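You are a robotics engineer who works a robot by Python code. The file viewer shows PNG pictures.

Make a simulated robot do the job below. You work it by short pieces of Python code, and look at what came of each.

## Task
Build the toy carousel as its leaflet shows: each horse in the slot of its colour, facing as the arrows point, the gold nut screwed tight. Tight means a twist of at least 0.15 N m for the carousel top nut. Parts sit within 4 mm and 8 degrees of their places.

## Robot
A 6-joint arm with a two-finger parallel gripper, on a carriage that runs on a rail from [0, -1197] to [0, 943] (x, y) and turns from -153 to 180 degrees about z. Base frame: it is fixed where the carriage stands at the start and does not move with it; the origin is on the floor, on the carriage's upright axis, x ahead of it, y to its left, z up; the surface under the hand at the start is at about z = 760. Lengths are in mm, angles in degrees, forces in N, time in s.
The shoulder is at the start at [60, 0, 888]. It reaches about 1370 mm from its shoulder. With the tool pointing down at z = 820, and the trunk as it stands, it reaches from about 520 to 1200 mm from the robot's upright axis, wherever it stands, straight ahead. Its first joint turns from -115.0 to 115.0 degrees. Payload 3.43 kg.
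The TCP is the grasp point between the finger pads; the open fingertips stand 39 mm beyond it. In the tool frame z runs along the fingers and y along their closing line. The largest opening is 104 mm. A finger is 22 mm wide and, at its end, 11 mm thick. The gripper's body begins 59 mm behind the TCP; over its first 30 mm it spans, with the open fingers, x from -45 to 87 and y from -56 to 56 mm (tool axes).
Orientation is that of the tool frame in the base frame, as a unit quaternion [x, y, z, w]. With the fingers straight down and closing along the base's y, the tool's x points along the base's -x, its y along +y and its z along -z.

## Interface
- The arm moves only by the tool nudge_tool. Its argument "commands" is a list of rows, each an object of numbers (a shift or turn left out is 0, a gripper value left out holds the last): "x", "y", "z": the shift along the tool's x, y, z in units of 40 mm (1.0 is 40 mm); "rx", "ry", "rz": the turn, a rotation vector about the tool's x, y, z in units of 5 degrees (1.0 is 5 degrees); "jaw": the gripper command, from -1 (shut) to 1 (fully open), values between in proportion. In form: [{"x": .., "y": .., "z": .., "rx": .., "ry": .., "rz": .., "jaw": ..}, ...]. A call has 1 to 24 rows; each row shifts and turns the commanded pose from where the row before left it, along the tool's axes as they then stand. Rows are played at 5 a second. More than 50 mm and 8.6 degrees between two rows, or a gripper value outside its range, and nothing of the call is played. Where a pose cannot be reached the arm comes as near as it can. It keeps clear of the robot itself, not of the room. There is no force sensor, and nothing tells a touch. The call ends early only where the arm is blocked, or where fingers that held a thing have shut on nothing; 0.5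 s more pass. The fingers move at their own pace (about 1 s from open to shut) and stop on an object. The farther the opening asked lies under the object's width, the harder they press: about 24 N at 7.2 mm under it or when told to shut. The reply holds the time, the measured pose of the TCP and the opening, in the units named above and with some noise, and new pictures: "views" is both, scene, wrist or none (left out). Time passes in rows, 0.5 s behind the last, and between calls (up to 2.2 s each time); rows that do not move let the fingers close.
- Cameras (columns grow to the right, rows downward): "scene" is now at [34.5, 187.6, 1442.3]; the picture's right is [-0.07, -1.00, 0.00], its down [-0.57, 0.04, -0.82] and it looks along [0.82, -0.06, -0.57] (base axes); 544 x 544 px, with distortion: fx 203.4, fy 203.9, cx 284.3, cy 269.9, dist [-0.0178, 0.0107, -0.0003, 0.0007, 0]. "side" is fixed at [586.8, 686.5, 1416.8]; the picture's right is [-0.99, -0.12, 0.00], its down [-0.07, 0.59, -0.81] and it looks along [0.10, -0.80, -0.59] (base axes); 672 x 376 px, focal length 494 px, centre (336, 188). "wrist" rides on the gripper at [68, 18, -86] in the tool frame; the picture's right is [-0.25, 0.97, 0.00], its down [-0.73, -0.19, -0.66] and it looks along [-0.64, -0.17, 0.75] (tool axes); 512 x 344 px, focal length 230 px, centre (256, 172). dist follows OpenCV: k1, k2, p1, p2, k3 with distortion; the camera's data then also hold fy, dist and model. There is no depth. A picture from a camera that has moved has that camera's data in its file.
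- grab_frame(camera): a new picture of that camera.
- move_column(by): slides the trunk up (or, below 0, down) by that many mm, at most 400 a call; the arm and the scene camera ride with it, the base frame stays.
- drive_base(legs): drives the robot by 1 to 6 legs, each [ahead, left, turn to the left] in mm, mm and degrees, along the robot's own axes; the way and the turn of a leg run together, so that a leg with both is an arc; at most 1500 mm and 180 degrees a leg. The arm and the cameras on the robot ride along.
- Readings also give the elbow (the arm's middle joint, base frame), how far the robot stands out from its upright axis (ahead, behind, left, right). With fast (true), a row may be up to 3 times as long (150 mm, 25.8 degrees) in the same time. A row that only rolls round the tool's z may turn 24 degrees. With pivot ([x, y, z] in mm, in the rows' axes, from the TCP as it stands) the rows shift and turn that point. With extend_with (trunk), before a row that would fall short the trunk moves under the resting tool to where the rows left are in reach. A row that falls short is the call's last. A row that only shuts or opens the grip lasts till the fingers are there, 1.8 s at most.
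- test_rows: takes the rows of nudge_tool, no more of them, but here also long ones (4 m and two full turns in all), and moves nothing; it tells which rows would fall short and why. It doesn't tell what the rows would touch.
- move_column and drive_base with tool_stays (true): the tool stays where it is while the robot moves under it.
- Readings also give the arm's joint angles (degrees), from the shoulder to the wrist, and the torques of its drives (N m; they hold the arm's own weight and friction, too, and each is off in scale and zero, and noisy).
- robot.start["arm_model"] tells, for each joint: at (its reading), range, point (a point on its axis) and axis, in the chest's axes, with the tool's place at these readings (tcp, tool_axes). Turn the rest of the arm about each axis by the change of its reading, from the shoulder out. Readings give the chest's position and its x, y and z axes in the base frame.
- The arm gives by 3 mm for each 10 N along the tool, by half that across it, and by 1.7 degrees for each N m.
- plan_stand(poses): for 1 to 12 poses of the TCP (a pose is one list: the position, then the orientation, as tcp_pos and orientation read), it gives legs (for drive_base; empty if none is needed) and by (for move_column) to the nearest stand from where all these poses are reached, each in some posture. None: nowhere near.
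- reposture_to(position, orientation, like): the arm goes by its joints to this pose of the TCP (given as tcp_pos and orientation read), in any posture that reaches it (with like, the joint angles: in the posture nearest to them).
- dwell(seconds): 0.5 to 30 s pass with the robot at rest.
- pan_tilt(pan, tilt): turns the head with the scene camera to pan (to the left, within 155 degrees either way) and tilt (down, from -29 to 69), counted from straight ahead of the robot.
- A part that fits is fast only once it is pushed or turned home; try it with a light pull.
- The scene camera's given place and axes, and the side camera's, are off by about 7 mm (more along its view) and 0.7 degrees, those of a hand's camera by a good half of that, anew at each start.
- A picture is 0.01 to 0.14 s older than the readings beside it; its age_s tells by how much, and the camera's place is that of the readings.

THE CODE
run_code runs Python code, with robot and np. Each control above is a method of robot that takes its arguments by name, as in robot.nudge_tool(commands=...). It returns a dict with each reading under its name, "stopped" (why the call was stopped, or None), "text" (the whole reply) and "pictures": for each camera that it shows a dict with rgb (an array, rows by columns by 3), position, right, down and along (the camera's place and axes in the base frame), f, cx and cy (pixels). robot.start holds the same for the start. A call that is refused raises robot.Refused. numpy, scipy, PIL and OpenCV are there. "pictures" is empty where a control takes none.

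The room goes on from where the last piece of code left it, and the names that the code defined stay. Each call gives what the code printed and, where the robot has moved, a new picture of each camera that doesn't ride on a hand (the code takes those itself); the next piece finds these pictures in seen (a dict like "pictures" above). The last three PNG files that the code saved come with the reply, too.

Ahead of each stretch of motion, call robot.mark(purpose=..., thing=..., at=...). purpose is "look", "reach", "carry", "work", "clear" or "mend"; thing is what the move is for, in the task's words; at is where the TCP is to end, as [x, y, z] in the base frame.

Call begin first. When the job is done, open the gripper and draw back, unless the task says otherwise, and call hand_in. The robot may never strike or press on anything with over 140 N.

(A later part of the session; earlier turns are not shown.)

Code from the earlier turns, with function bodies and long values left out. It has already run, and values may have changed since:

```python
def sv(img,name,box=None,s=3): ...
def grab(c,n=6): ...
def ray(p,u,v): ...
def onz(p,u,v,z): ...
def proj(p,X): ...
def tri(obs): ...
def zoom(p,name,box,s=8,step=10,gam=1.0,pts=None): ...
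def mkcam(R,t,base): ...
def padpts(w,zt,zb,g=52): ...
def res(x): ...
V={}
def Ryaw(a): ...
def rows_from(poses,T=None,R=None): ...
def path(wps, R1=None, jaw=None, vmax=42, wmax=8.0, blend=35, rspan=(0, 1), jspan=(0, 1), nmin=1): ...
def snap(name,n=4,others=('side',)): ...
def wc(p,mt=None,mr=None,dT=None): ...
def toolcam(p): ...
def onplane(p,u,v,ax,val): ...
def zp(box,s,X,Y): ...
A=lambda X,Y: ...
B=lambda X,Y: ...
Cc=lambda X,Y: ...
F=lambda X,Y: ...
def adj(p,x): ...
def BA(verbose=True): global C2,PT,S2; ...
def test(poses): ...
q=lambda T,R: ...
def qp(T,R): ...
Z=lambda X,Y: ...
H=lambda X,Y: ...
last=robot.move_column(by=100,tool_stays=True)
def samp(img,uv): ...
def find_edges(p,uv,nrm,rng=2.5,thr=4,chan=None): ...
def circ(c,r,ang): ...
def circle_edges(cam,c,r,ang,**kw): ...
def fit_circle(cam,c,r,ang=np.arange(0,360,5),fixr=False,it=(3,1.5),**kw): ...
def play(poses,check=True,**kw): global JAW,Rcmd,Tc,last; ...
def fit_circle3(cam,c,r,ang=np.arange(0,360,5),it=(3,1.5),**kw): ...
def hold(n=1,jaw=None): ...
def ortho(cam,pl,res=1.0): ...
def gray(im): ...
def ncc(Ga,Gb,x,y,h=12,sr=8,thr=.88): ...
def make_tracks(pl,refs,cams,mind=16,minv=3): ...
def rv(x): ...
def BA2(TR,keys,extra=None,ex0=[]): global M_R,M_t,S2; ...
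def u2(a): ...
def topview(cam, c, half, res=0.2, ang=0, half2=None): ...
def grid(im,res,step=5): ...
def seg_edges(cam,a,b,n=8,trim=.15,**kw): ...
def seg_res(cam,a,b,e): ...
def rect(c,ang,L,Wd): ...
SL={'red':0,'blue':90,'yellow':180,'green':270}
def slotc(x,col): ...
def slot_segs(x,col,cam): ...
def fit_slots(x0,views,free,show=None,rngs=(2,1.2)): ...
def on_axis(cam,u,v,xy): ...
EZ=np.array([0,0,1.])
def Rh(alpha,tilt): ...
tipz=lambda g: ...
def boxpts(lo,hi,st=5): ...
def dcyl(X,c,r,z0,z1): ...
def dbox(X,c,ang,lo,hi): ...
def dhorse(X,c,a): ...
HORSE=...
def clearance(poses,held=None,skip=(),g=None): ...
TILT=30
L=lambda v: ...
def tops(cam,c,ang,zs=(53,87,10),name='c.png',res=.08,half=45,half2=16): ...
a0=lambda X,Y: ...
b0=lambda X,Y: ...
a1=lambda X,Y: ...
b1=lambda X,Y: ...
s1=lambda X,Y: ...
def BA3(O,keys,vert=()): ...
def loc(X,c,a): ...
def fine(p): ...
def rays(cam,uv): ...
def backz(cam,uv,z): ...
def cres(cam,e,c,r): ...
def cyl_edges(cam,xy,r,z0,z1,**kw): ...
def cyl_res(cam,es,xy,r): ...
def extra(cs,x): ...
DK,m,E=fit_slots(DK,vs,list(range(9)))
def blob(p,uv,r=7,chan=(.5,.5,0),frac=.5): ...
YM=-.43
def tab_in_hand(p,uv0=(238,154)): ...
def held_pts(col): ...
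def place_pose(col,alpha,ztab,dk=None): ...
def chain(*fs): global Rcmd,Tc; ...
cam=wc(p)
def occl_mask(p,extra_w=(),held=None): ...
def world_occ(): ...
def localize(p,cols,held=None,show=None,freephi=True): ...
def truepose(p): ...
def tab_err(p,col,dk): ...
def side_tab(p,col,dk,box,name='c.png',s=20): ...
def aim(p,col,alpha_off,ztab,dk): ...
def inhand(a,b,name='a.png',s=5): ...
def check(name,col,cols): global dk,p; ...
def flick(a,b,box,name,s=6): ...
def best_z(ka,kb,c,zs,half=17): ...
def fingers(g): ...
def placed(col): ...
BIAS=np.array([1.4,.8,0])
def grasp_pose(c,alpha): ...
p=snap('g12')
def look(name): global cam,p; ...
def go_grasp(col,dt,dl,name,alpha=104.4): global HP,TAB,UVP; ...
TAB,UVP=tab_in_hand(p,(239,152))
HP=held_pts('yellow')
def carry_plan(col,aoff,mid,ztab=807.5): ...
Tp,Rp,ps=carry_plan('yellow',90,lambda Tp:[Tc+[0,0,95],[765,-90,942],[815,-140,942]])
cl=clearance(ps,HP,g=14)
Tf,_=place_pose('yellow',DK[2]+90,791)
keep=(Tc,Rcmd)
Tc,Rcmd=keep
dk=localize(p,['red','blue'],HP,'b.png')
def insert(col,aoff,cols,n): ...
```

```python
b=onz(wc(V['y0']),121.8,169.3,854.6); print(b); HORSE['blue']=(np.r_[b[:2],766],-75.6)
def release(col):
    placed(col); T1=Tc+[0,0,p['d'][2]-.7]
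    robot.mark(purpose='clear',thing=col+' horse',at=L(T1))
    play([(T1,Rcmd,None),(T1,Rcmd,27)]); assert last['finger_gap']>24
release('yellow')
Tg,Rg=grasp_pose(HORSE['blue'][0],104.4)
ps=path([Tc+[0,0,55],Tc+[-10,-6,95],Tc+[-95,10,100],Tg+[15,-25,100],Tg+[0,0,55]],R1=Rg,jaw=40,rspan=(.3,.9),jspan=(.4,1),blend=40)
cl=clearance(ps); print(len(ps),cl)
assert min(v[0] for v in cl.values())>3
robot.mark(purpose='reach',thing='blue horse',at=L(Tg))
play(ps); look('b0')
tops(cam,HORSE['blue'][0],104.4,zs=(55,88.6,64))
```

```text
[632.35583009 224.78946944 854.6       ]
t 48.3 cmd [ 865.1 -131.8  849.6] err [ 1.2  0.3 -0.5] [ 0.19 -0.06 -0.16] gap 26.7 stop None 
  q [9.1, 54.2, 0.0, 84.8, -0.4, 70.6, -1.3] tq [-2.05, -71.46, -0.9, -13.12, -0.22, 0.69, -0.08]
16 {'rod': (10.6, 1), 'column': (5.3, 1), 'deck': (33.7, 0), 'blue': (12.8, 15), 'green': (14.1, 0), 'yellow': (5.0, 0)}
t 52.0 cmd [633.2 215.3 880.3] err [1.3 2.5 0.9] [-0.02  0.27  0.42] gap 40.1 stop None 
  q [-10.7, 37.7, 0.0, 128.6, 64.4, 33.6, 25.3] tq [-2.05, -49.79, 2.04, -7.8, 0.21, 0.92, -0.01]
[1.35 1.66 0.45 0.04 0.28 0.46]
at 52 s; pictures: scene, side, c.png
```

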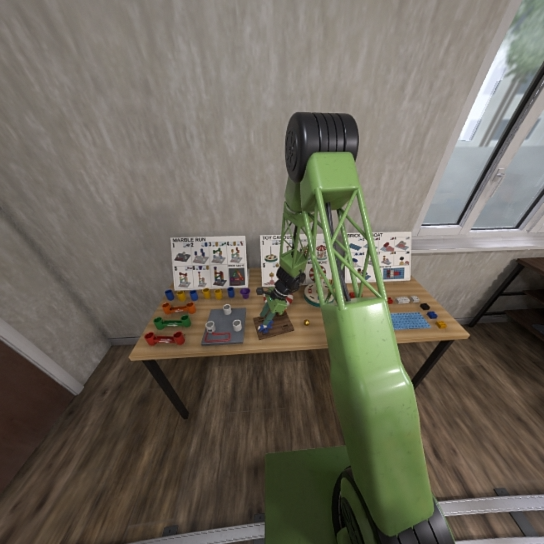

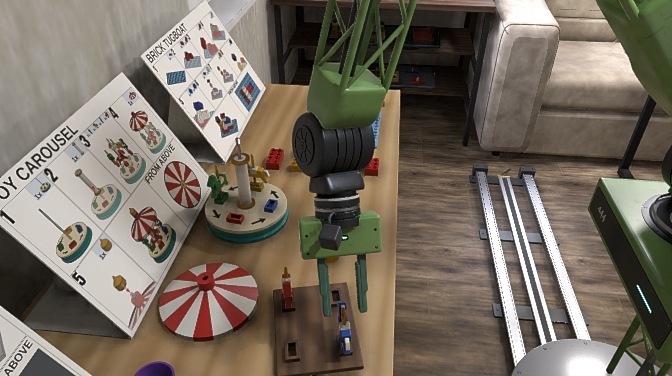

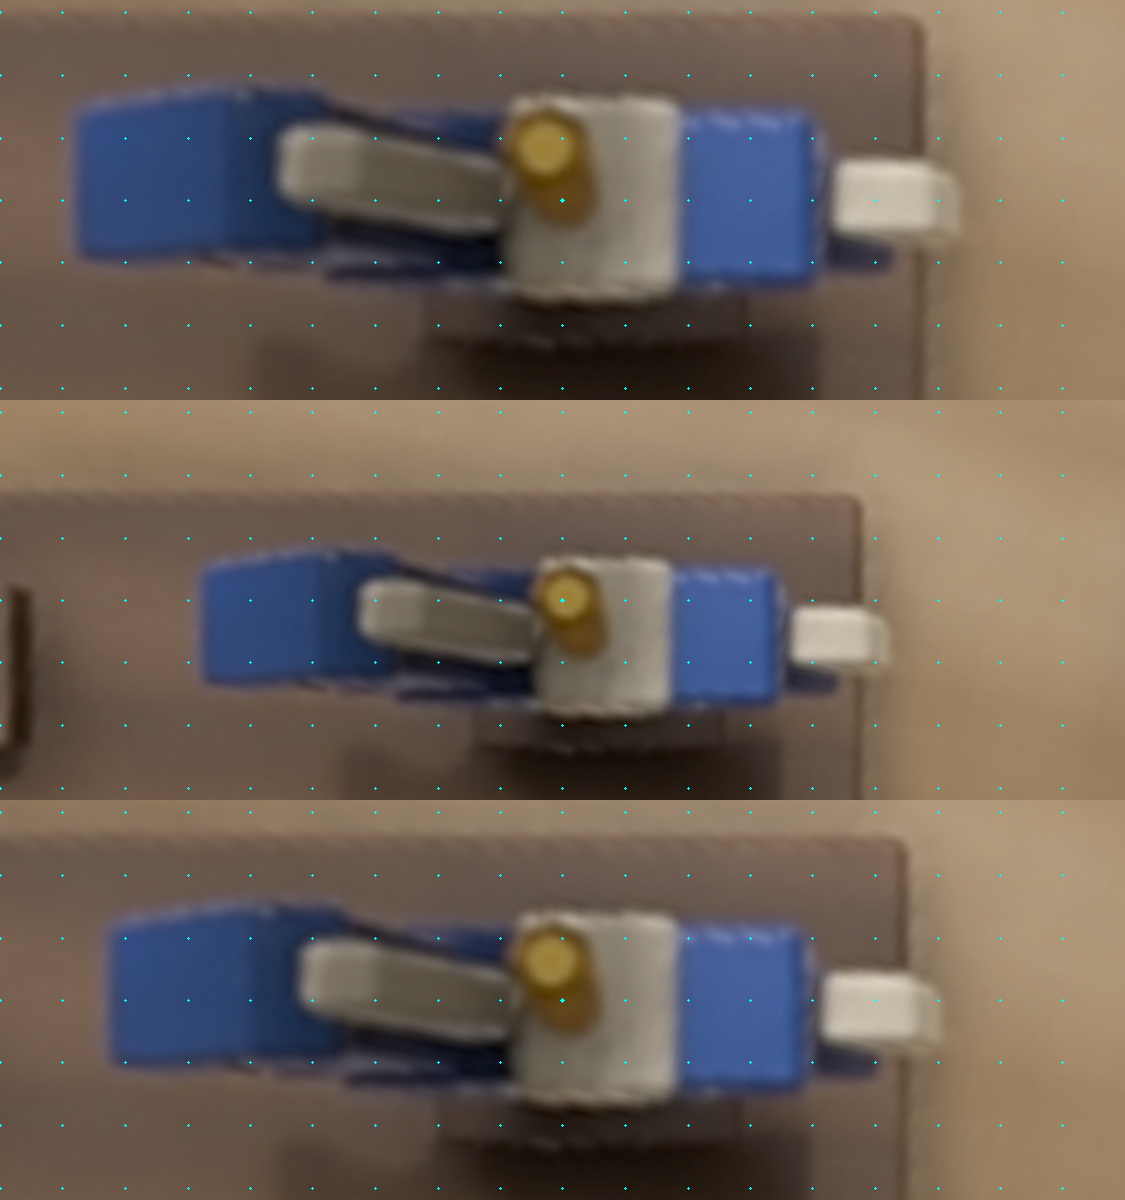

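```python
go_grasp('blue',.25,.25,'b1')
TAB,UVP=tab_in_hand(p,(239,153)); print(TAB)
HP=held_pts('blue'); HORSE.pop('blue')
Tp,Rp,ps=carry_plan('blue',0,lambda Tp:[Tc+[0,0,60],[680,90,930],[780,-45,938]])
cl=clearance(ps,HP,g=14); print(len(ps),cl,test(ps))
Tf,_=place_pose('blue',DK[2],791); keep=(Tc,Rcmd); Tc,Rcmd=Tp,Rp; print(clearance([(Tf,Rp,None)],g=27)); Tc,Rcmd=keep
```

```text
{'table': (38.0, 4), 'red': (25.1, 4), 'blue': (5.6, 4)}
t 54.3 cmd [633.4 214.7 825.4] err [ 1.4 -0.6  0.8] [ 0.04  0.01 -0.05] gap 14.2 stop None 
  q [-10.4, 42.8, 0.0, 129.5, 74.1, 31.3, 14.4] tq [-4.18, -56.34, 1.42, -6.23, 0.36, 0.89, -0.1]
[1.42 0.1  0.38 0.21 0.07 0.03]
pole px [240.58 150.87] 5.43 top [ 21.16  -0.43 -16.81] [ 23.46   0.42 -20.21] z 850.5
[-20.48965698  -0.43        55.57099837]
17 {'rod': (12.9, 16), 'column': (12.3, 14), 'deck': (13.5, 16), 'table': (7.0, 0), 'red': (25.9, 0), 'yellow': (10.3, 15)} every row is in reach
{'rod': (11.5, 0), 'column': (8.3, 0), 'deck': (29.6, 0), 'yellow': (10.3, 0)}
at 54 s; pictures: scene, side, c.png, a.png
```

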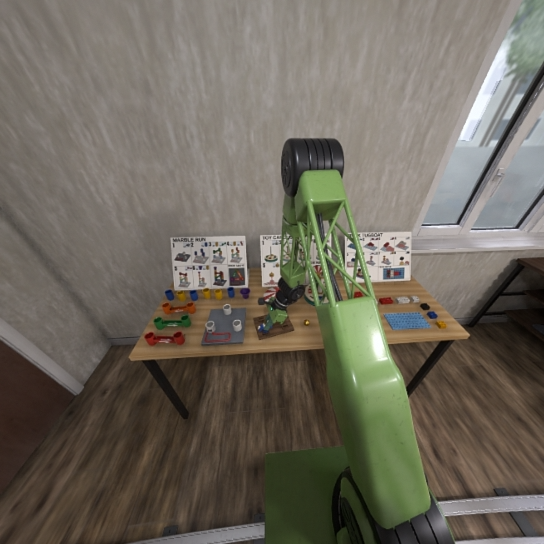

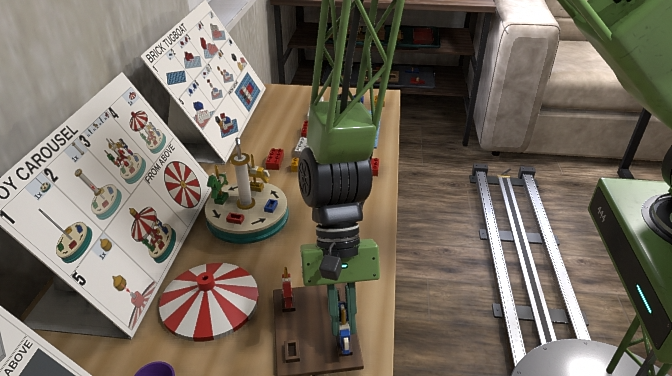

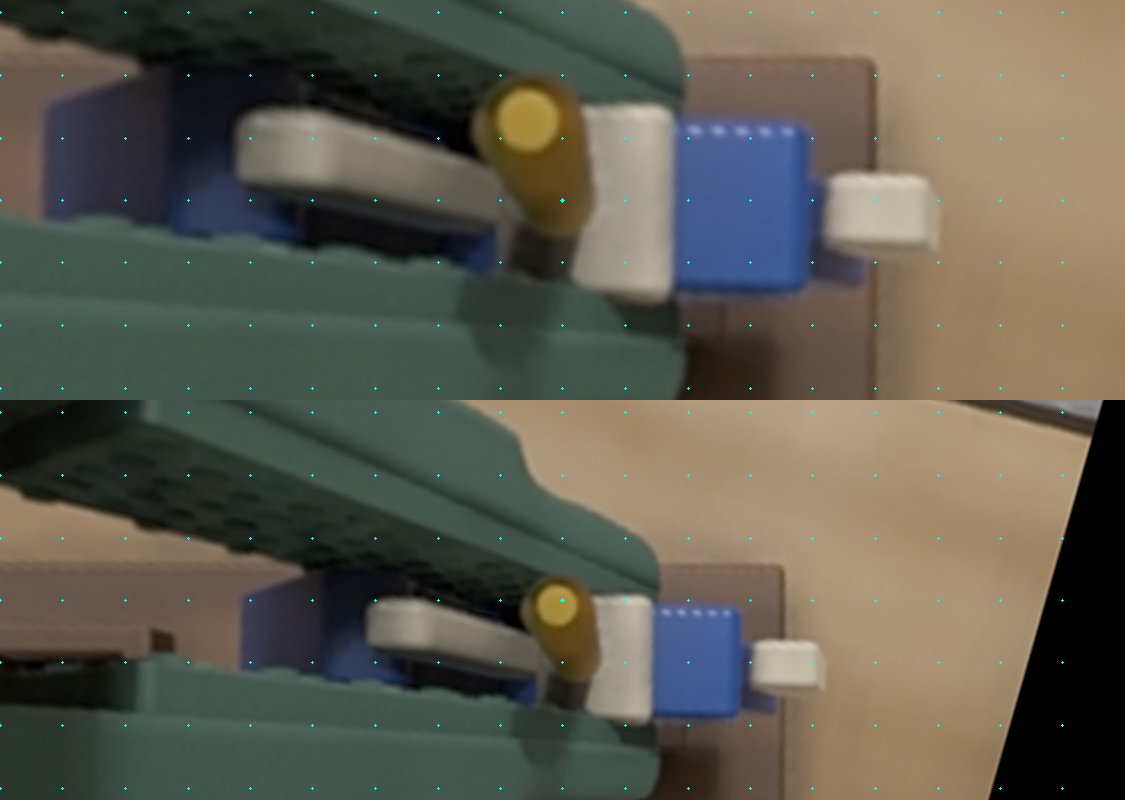

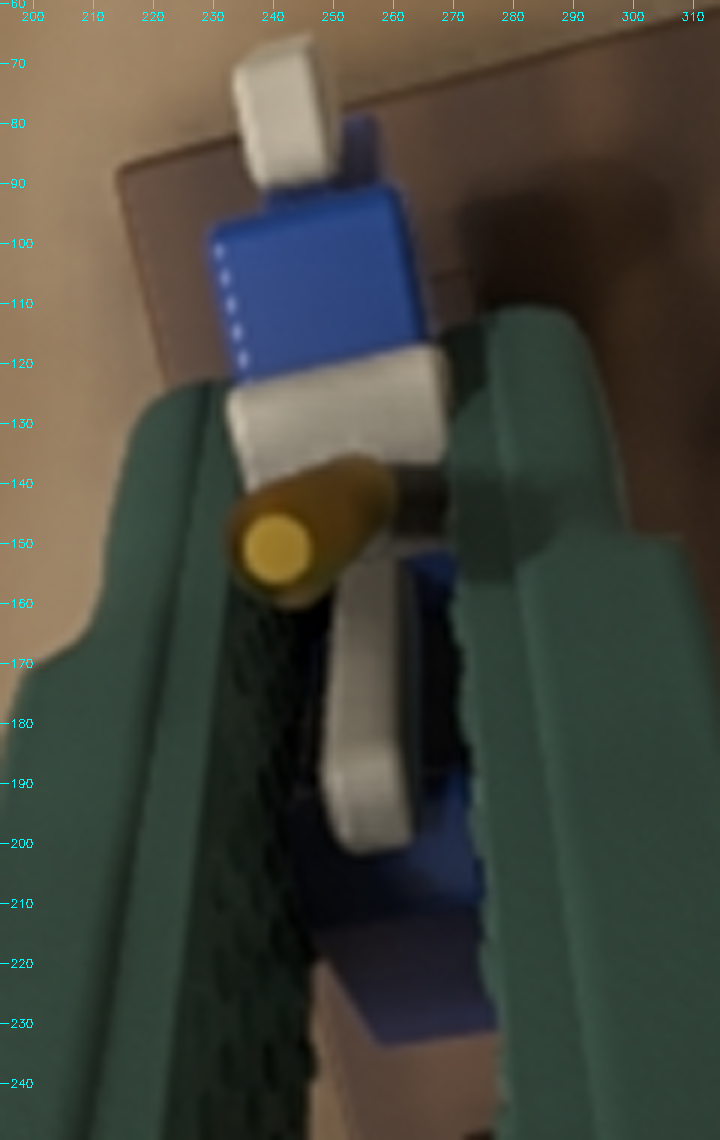

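```python
robot.mark(purpose='carry',thing='blue horse',at=L(Tf))
play(ps)
look('b2'); dk=localize(p,['red'],HP,'b.png'); tab_err(p,'blue',dk); print(blob(p,UVP,7.3))
side_tab(p,'blue',dk,(250,155,295,218),s=16); inhand(V['b1'],p,s=6)
```

```text
t 58.2 cmd [808.4 -80.4 865.9] err [-0.1  2.2  1.1] [ 0.13 -0.14  0.32] gap 14.2 stop None 
  q [14.2, 44.4, 0.0, 109.9, 49.5, 41.0, 40.6] tq [-2.36, -60.18, 1.57, -11.44, 0.34, 0.19, 0.48]
[ 0.63  1.49  0.56  0.19 -0.18  0.32]
loc [ 0.81  1.1   0.76  0.19 -0.18  0.32  0.14] read [-0.14  2.18  1.13  0.19 -0.18  0.32] n 10 48 res 0.17
tab [810.29 -69.08 808.3 ] to go [ 0.44 -0.62 -5.81] yaw -0.18
(array([241.17045023, 150.04345283]), np.float64(5.446329270137089))
at 58 s; pictures: scene, side, b.png, c.png, a.png
```

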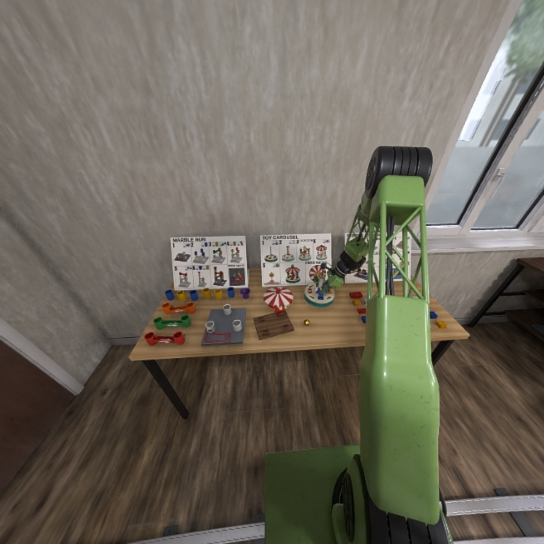

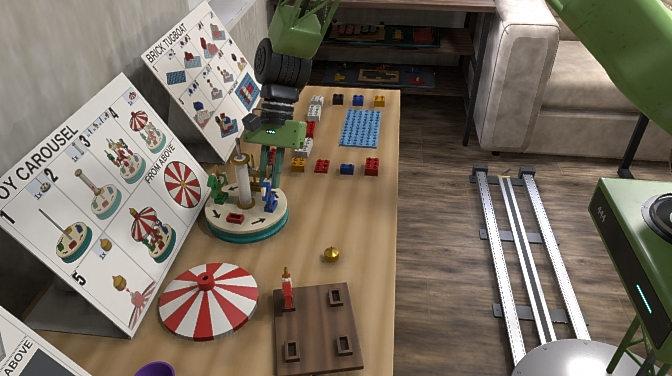

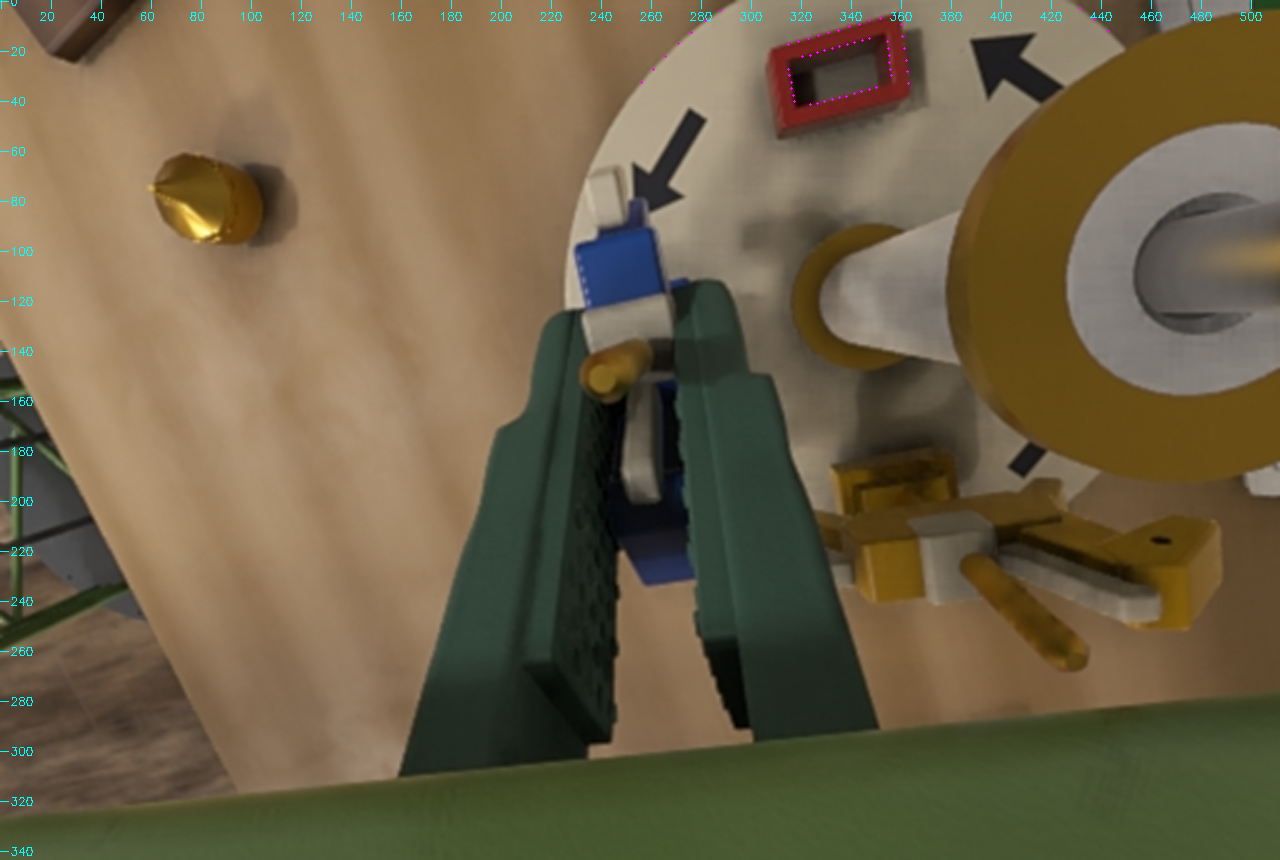

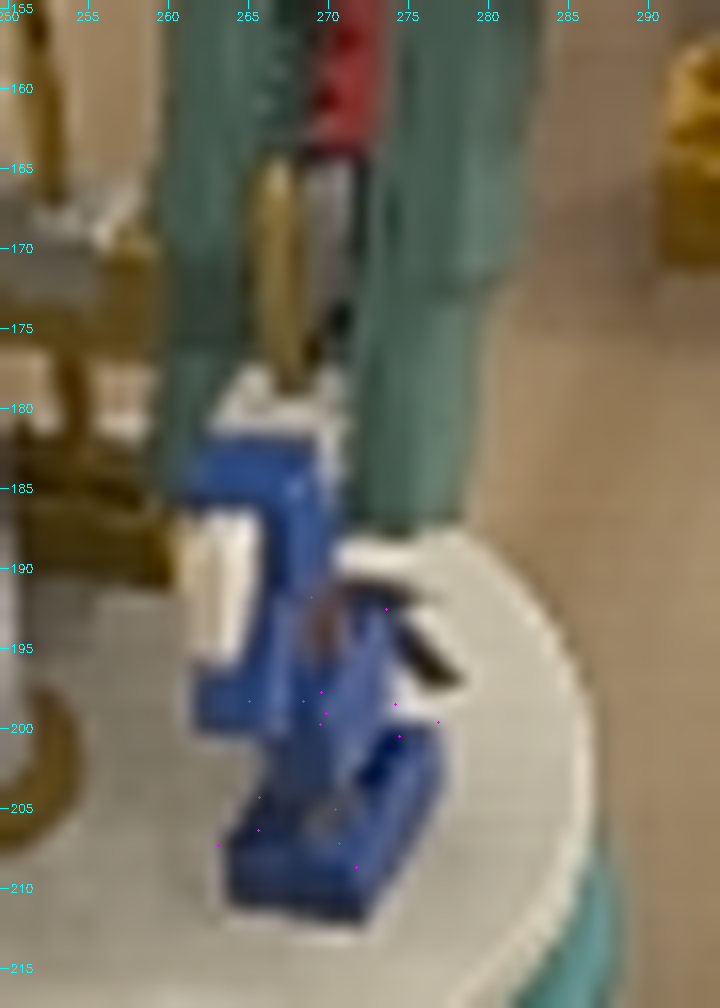

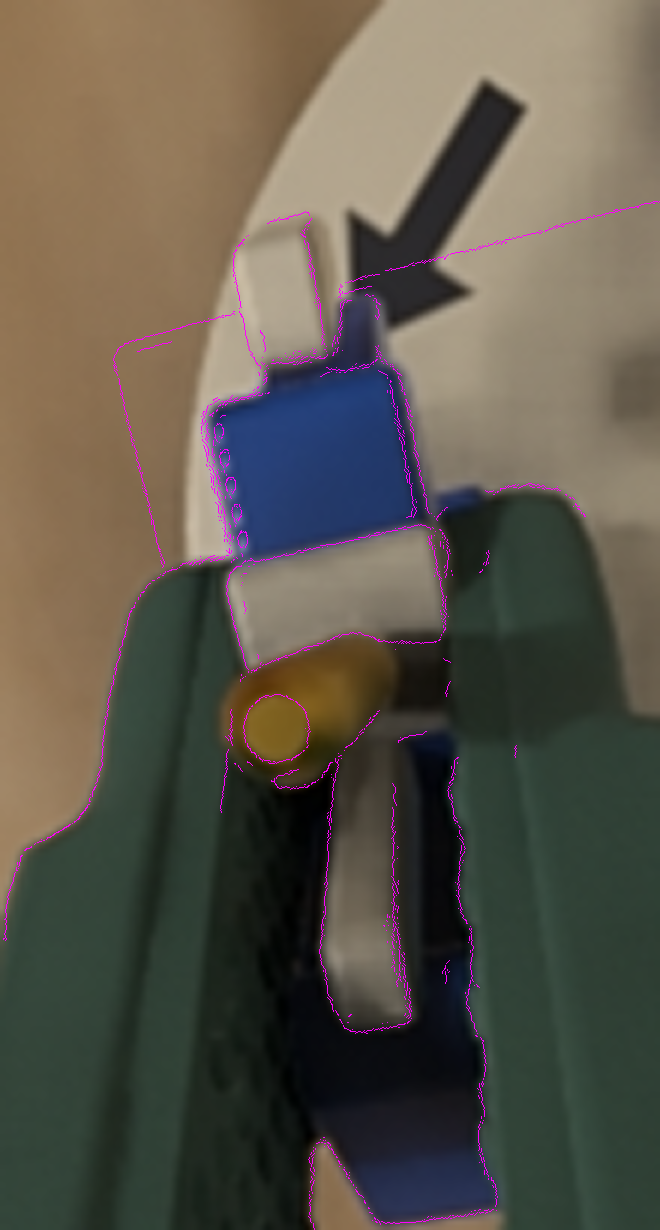

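```python
TAB[1]=-1.0
insert('blue',0,['red'],'b')
side_tab(p,'blue',dk,(250,155,295,218),s=14); inhand(V['b2'],p)
```

```text
t 59.3 cmd [809.6 -80.9 853.6] err [0.3 1.4 0.1] [0.03 0.14 0.12] gap 14.2 stop None 
  q [14.1, 45.4, 0.0, 109.7, 49.7, 40.4, 40.5] tq [-2.56, -62.39, 0.63, -11.22, 0.65, 0.59, 0.08]
loc [ 0.48  1.1  -1.22  0.05 -0.03  0.21  0.94] read [ 0.3   1.39  0.09  0.06 -0.05  0.21] n 7 38 res 0.23
tab [810.27 -69.84 793.99] to go [ 0.36 -0.61  8.49] yaw 0.91
t 60.3 cmd [809.6 -80.9 843.6] err [0.5 0.9 6.2] [0.34 0.07 0.28] gap 14.2 stop None 
  q [14.2, 45.9, 0.0, 109.6, 50.1, 40.5, 40.0] tq [1.62, -49.79, 2.34, -9.09, -0.29, -1.57, -0.12]
loc [0.63 0.63 4.56 0.39 0.   0.33 0.92] read [ 0.5   0.89  6.19  0.4  -0.01  0.33] n 9 28 res 0.23
tab [810.36 -69.97 789.83] to go [ 0.28 -0.46 12.66] yaw 0.78
at 60 s; pictures: scene, side, c.png, a.png
```

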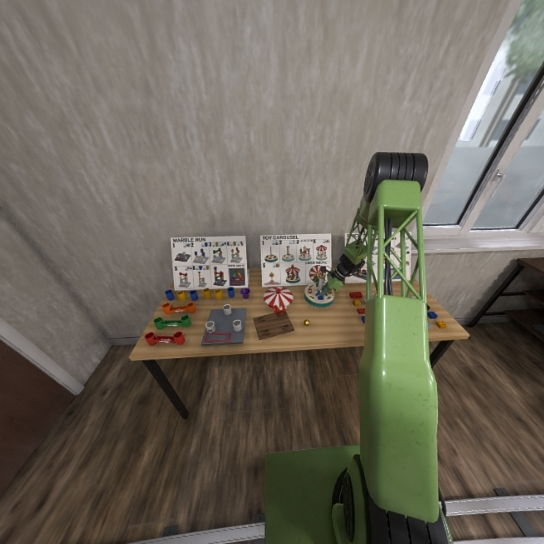

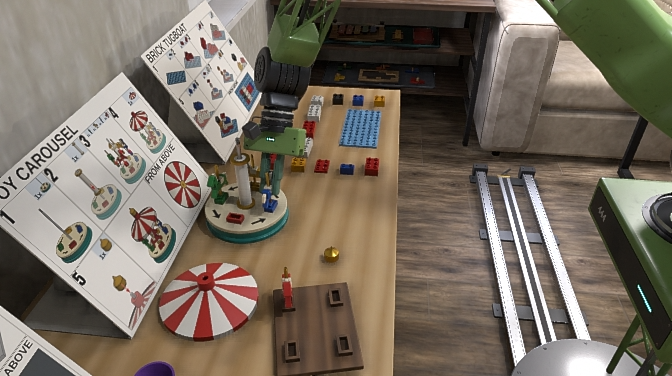

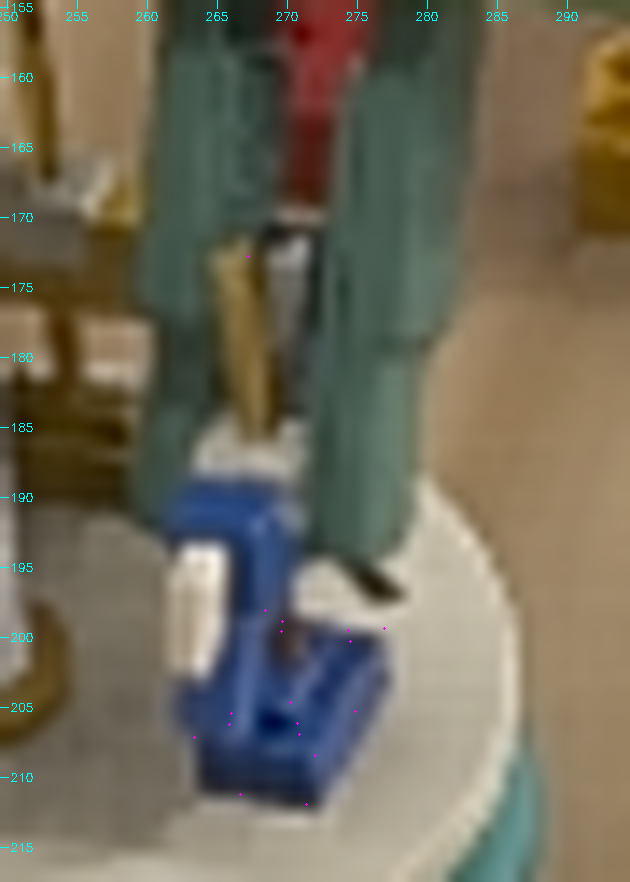

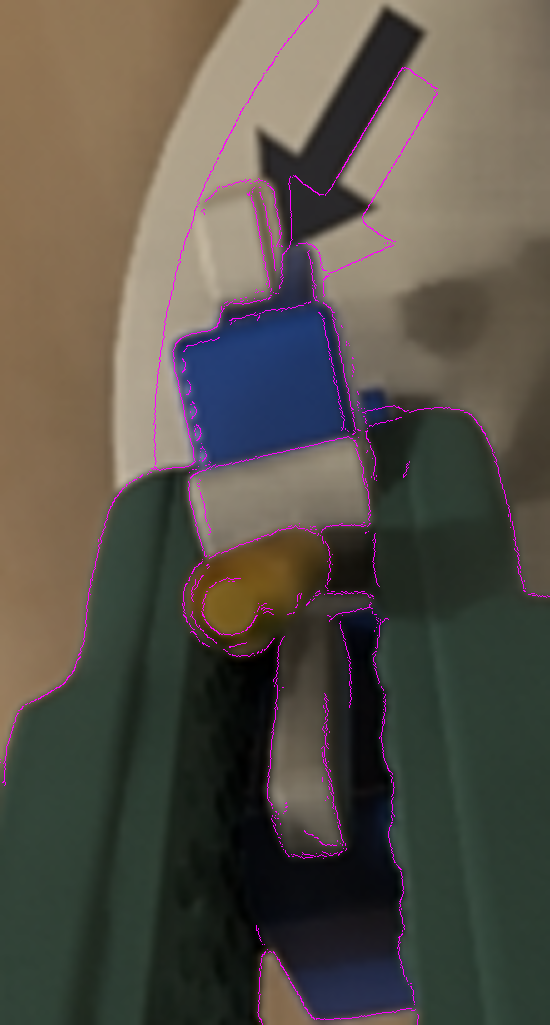

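```python
p['d'][2]=5.7
release('blue')
Tg,Rg=grasp_pose(HORSE['red'][0],104.4)
ps=path([Tc+[0,0,52],Tc+[-10,15,85],Tc+[-35,90,88],Tg+[5,-20,85],Tg+[0,0,55]],R1=Rg,jaw=40,rspan=(.35,.9),jspan=(.45,1),blend=40)
cl=clearance(ps); print(len(ps),cl)
assert min(v[0] for v in cl.values())>3
robot.mark(purpose='reach',thing='red horse',at=L(Tg))
play(ps); look('r0')
tops(cam,HORSE['red'][0],104.4,zs=(55,88.6,64))
zoom(p,'b.png',(0,0,512,344),s=2,step=20)
```

```text
t 61.0 cmd [809.6 -80.9 848.6] err [ 1.8 -0.2  1.5] [0.03 0.1  0.27] gap 27.1 stop None 
  q [14.1, 45.8, 0.0, 109.6, 49.7, 40.2, 40.4] tq [-2.75, -62.65, 2.46, -11.74, 0.32, 0.44, 0.02]
10 {'rod': (11.3, 0), 'column': (4.7, 1), 'deck': (32.6, 0), 'red': (15.5, 9), 'yellow': (13.7, 0), 'blue': (5.1, 0)}
t 63.6 cmd [734.  142.6 880.3] err [-1.2  1.3  1.5] [-0.17 -0.1  -0.18] gap 40.2 stop None 
  q [-3.4, 40.9, 0.0, 117.4, 50.6, 39.3, 34.4] tq [-0.18, -56.24, -0.15, -9.48, 0.57, 0.68, -0.16]
[ 0.08  1.06  0.75 -0.06 -0.18 -0.1 ]
at 64 s; pictures: scene, side, c.png, b.png
```

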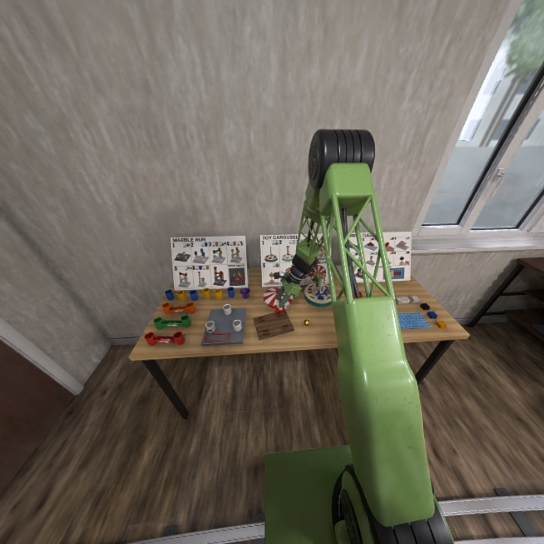

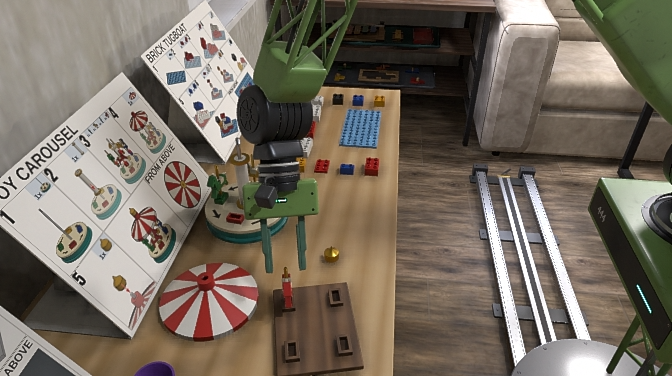

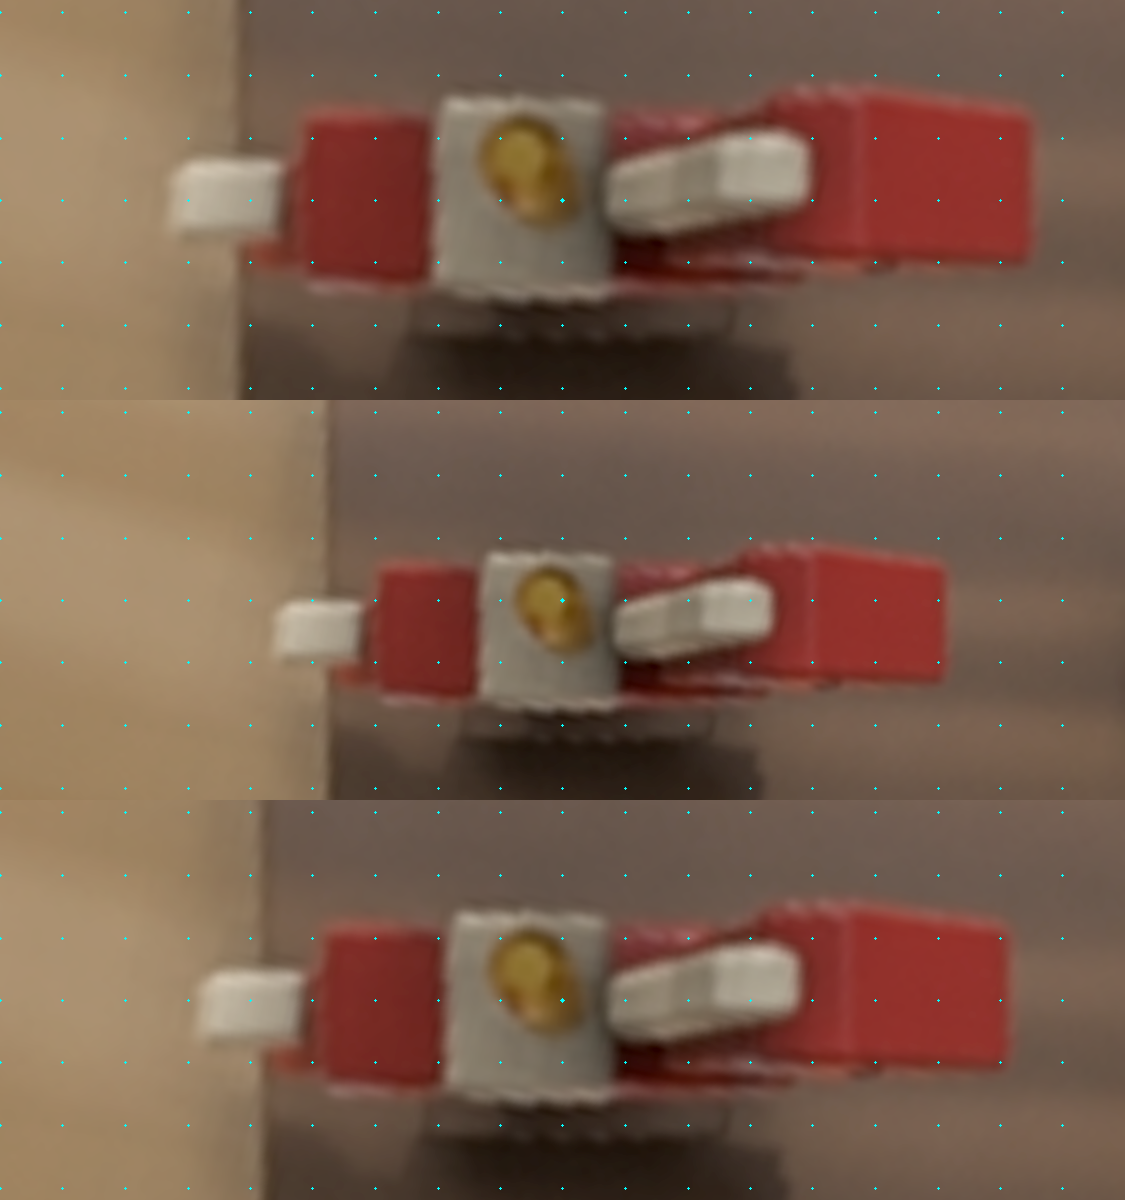

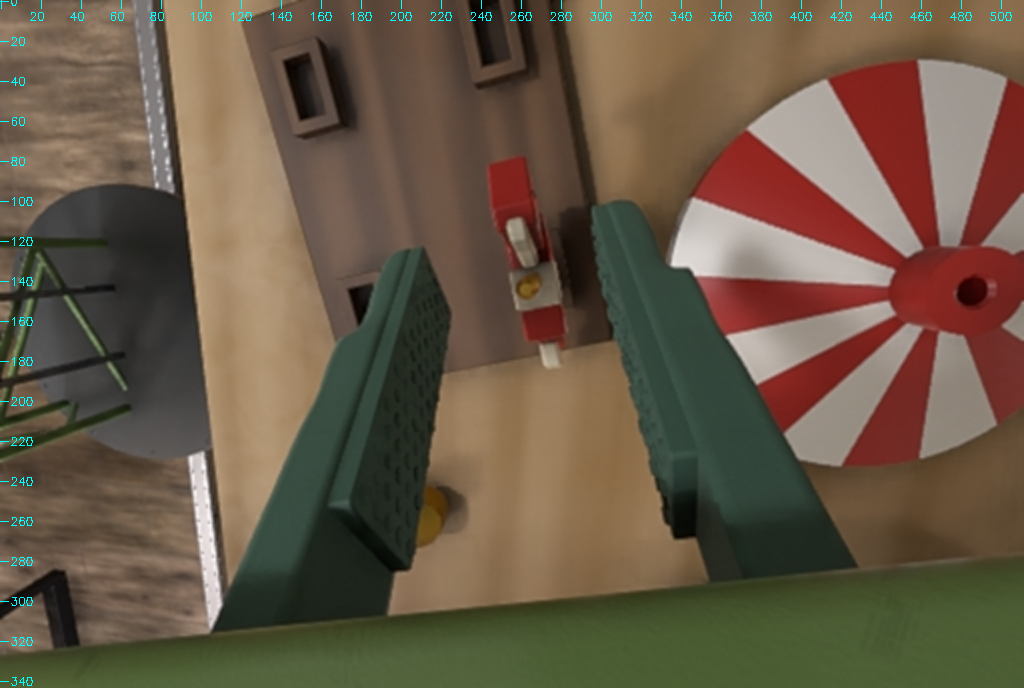

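```python
c=HORSE['red'][0]-1.3*u2(104.4)+.15*u2(194.4); HORSE['red']=(c,104.4); d=np.array([.6,1,.3,0,0,0])
Rg=Rh(104.4,TILT); Tg=c+u2(104.4)*-9+EZ*59.8-Rg[:,1]*YM-d[:3]
robot.mark(purpose='reach',thing='red horse',at=L(Tg))
play(path([Tg+[0,0,35],Tg],R1=Rg,jaw=30,vmax=20)); look('r1')
uv,rad=blob(p,proj(cam,c+[0,0,88.6])[0],7.3); T,R=truepose(p); top=R.T@(onz(cam,*uv,854.6)-T); print(uv,rad,top)
tops(cam,c,104.4,zs=(55,88.6))
```

```text
t 65.0 cmd [735.4 141.2 825.5] err [0.3 0.5 0.6] [0.06 0.14 0.18] gap 29.9 stop None 
  q [-3.1, 45.4, 0.0, 117.4, 54.2, 37.2, 28.9] tq [-2.16, -62.4, -0.5, -9.92, 0.59, 0.88, 0.04]
[0.83 0.65 0.3  0.05 0.2  0.24]
[237.56820955 151.65294331] 5.254843729973693 [ 23.1731684   -0.56497276 -19.85356653]
at 65 s; pictures: scene, side, c.png
```

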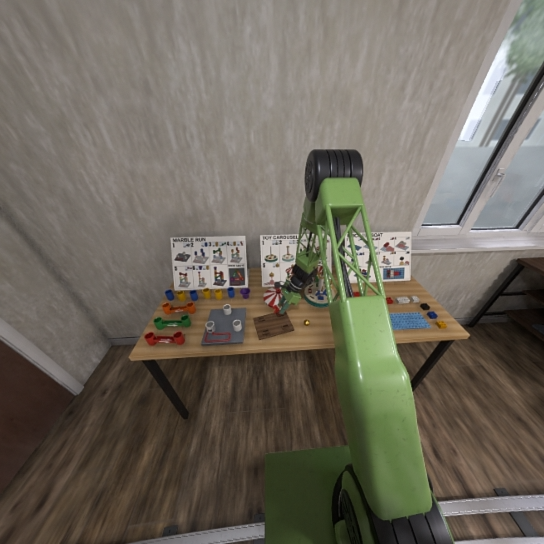

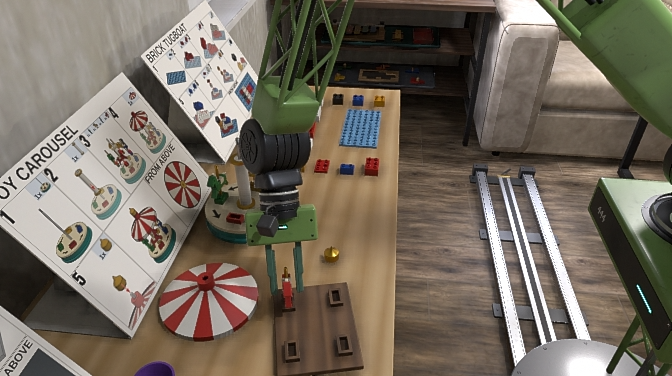

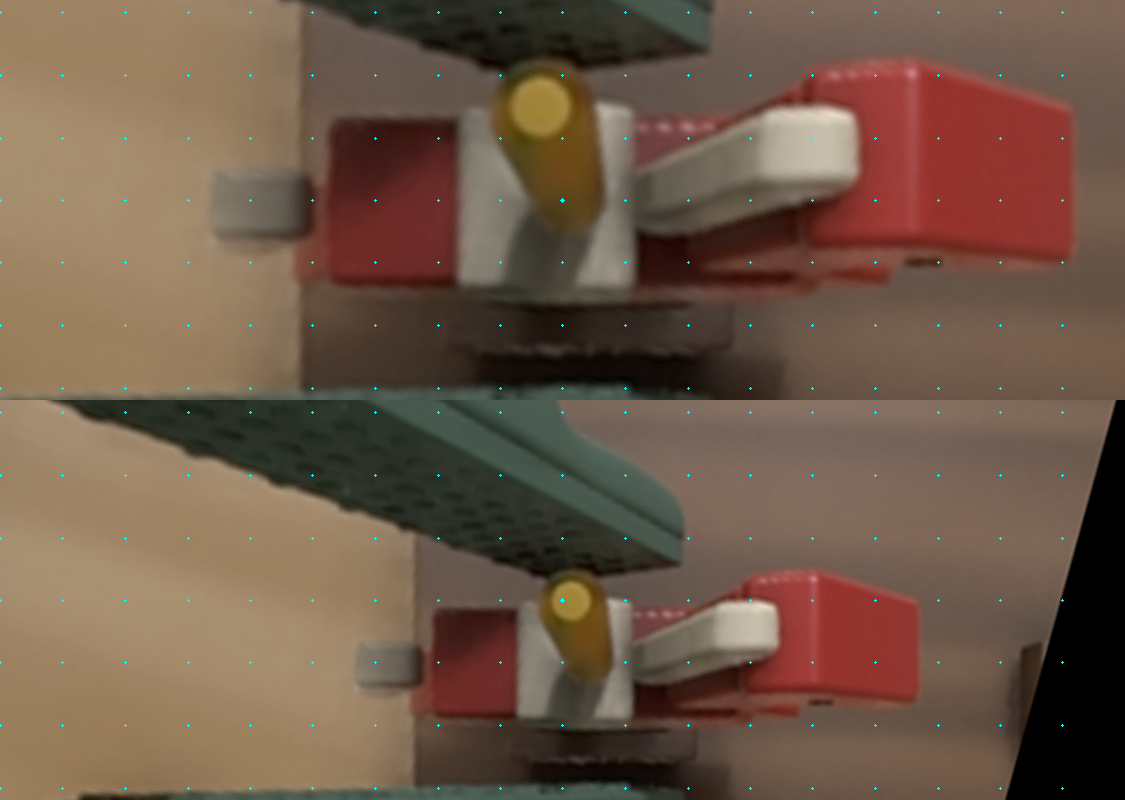

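```python
play([(Tc,Rcmd,0)]); look('r1b')
TAB,UVP=tab_in_hand(p,(238,152)); print(TAB)
assert 12<p['gap']<16
HP=held_pts('red'); HORSE.pop('red')
Tp,Rp,ps=carry_plan('red',90,lambda Tp:[Tc+[0,0,60],[790,90,930],[850,10,938]])
cl=clearance(ps,HP,g=14); print(len(ps),cl,test(ps))
Tf,_=place_pose('red',DK[2]+90,791); keep=(Tc,Rcmd); Tc,Rcmd=Tp,Rp; print(clearance([(Tf,Rp,None)],g=27)); Tc,Rcmd=keep
assert min(v[0] for v in cl.values())>5
robot.mark(purpose='carry',thing='red horse',at=L(Tf))
play(ps)
look('r2'); dk=localize(p,['blue'],HP,'b.png',freephi=False); tab_err(p,'red',dk)
side_tab(p,'red',dk,(210,165,262,230),s=16); inhand(V['r1b'],p)
```

```text
t 65.7 cmd [735.4 141.2 825.5] err [0.4 0.5 0.4] [0.06 0.14 0.18] gap 14.0 stop None 
  q [-3.1, 45.5, 0.0, 117.3, 54.2, 37.2, 29.0] tq [-3.72, -60.62, 0.69, -8.23, 0.25, 0.41, -0.16]
[0.88 0.65 0.2  0.05 0.2  0.23]
pole px [239.31 151.94] 5.26 top [ 22.14  -0.43 -18.65] [ 23.19  -0.03 -20.19] z 852.7
[-20.737206    -0.43        55.59595366]
17 {'rod': (11.6, 15), 'column': (10.6, 14), 'deck': (13.5, 16), 'canopy': (33.3, 0), 'table': (7.0, 0), 'green': (12.0, 16), 'blue': (10.2, 16)} every row is in reach
{'rod': (12.0, 0), 'column': (8.4, 0), 'deck': (29.7, 0), 'green': (10.4, 0), 'blue': (33.0, 0)}
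t 69.5 cmd [879.8 -25.  866. ] err [ 0.1  0.3 -0.3] [0.47 0.19 0.06] gap 14.0 stop None 
  q [2.4, 53.6, 0.0, 84.0, 2.9, 72.6, 3.3] tq [-2.06, -72.28, -0.86, -14.59, 0.16, 0.76, 0.11]
[ 0.77  0.57 -0.16  0.4   0.22  0.23]
loc [-0.02  0.4  -0.45  0.4   0.22  0.23  0.  ] read [ 0.14  0.33 -0.32  0.4   0.22  0.23] n 14 0 res 0.05
tab [869.7  -23.38 807.09] to go [ 1.65  0.03 -4.61] yaw -0.23
at 70 s; pictures: scene, side, b.png, c.png, a.png
```

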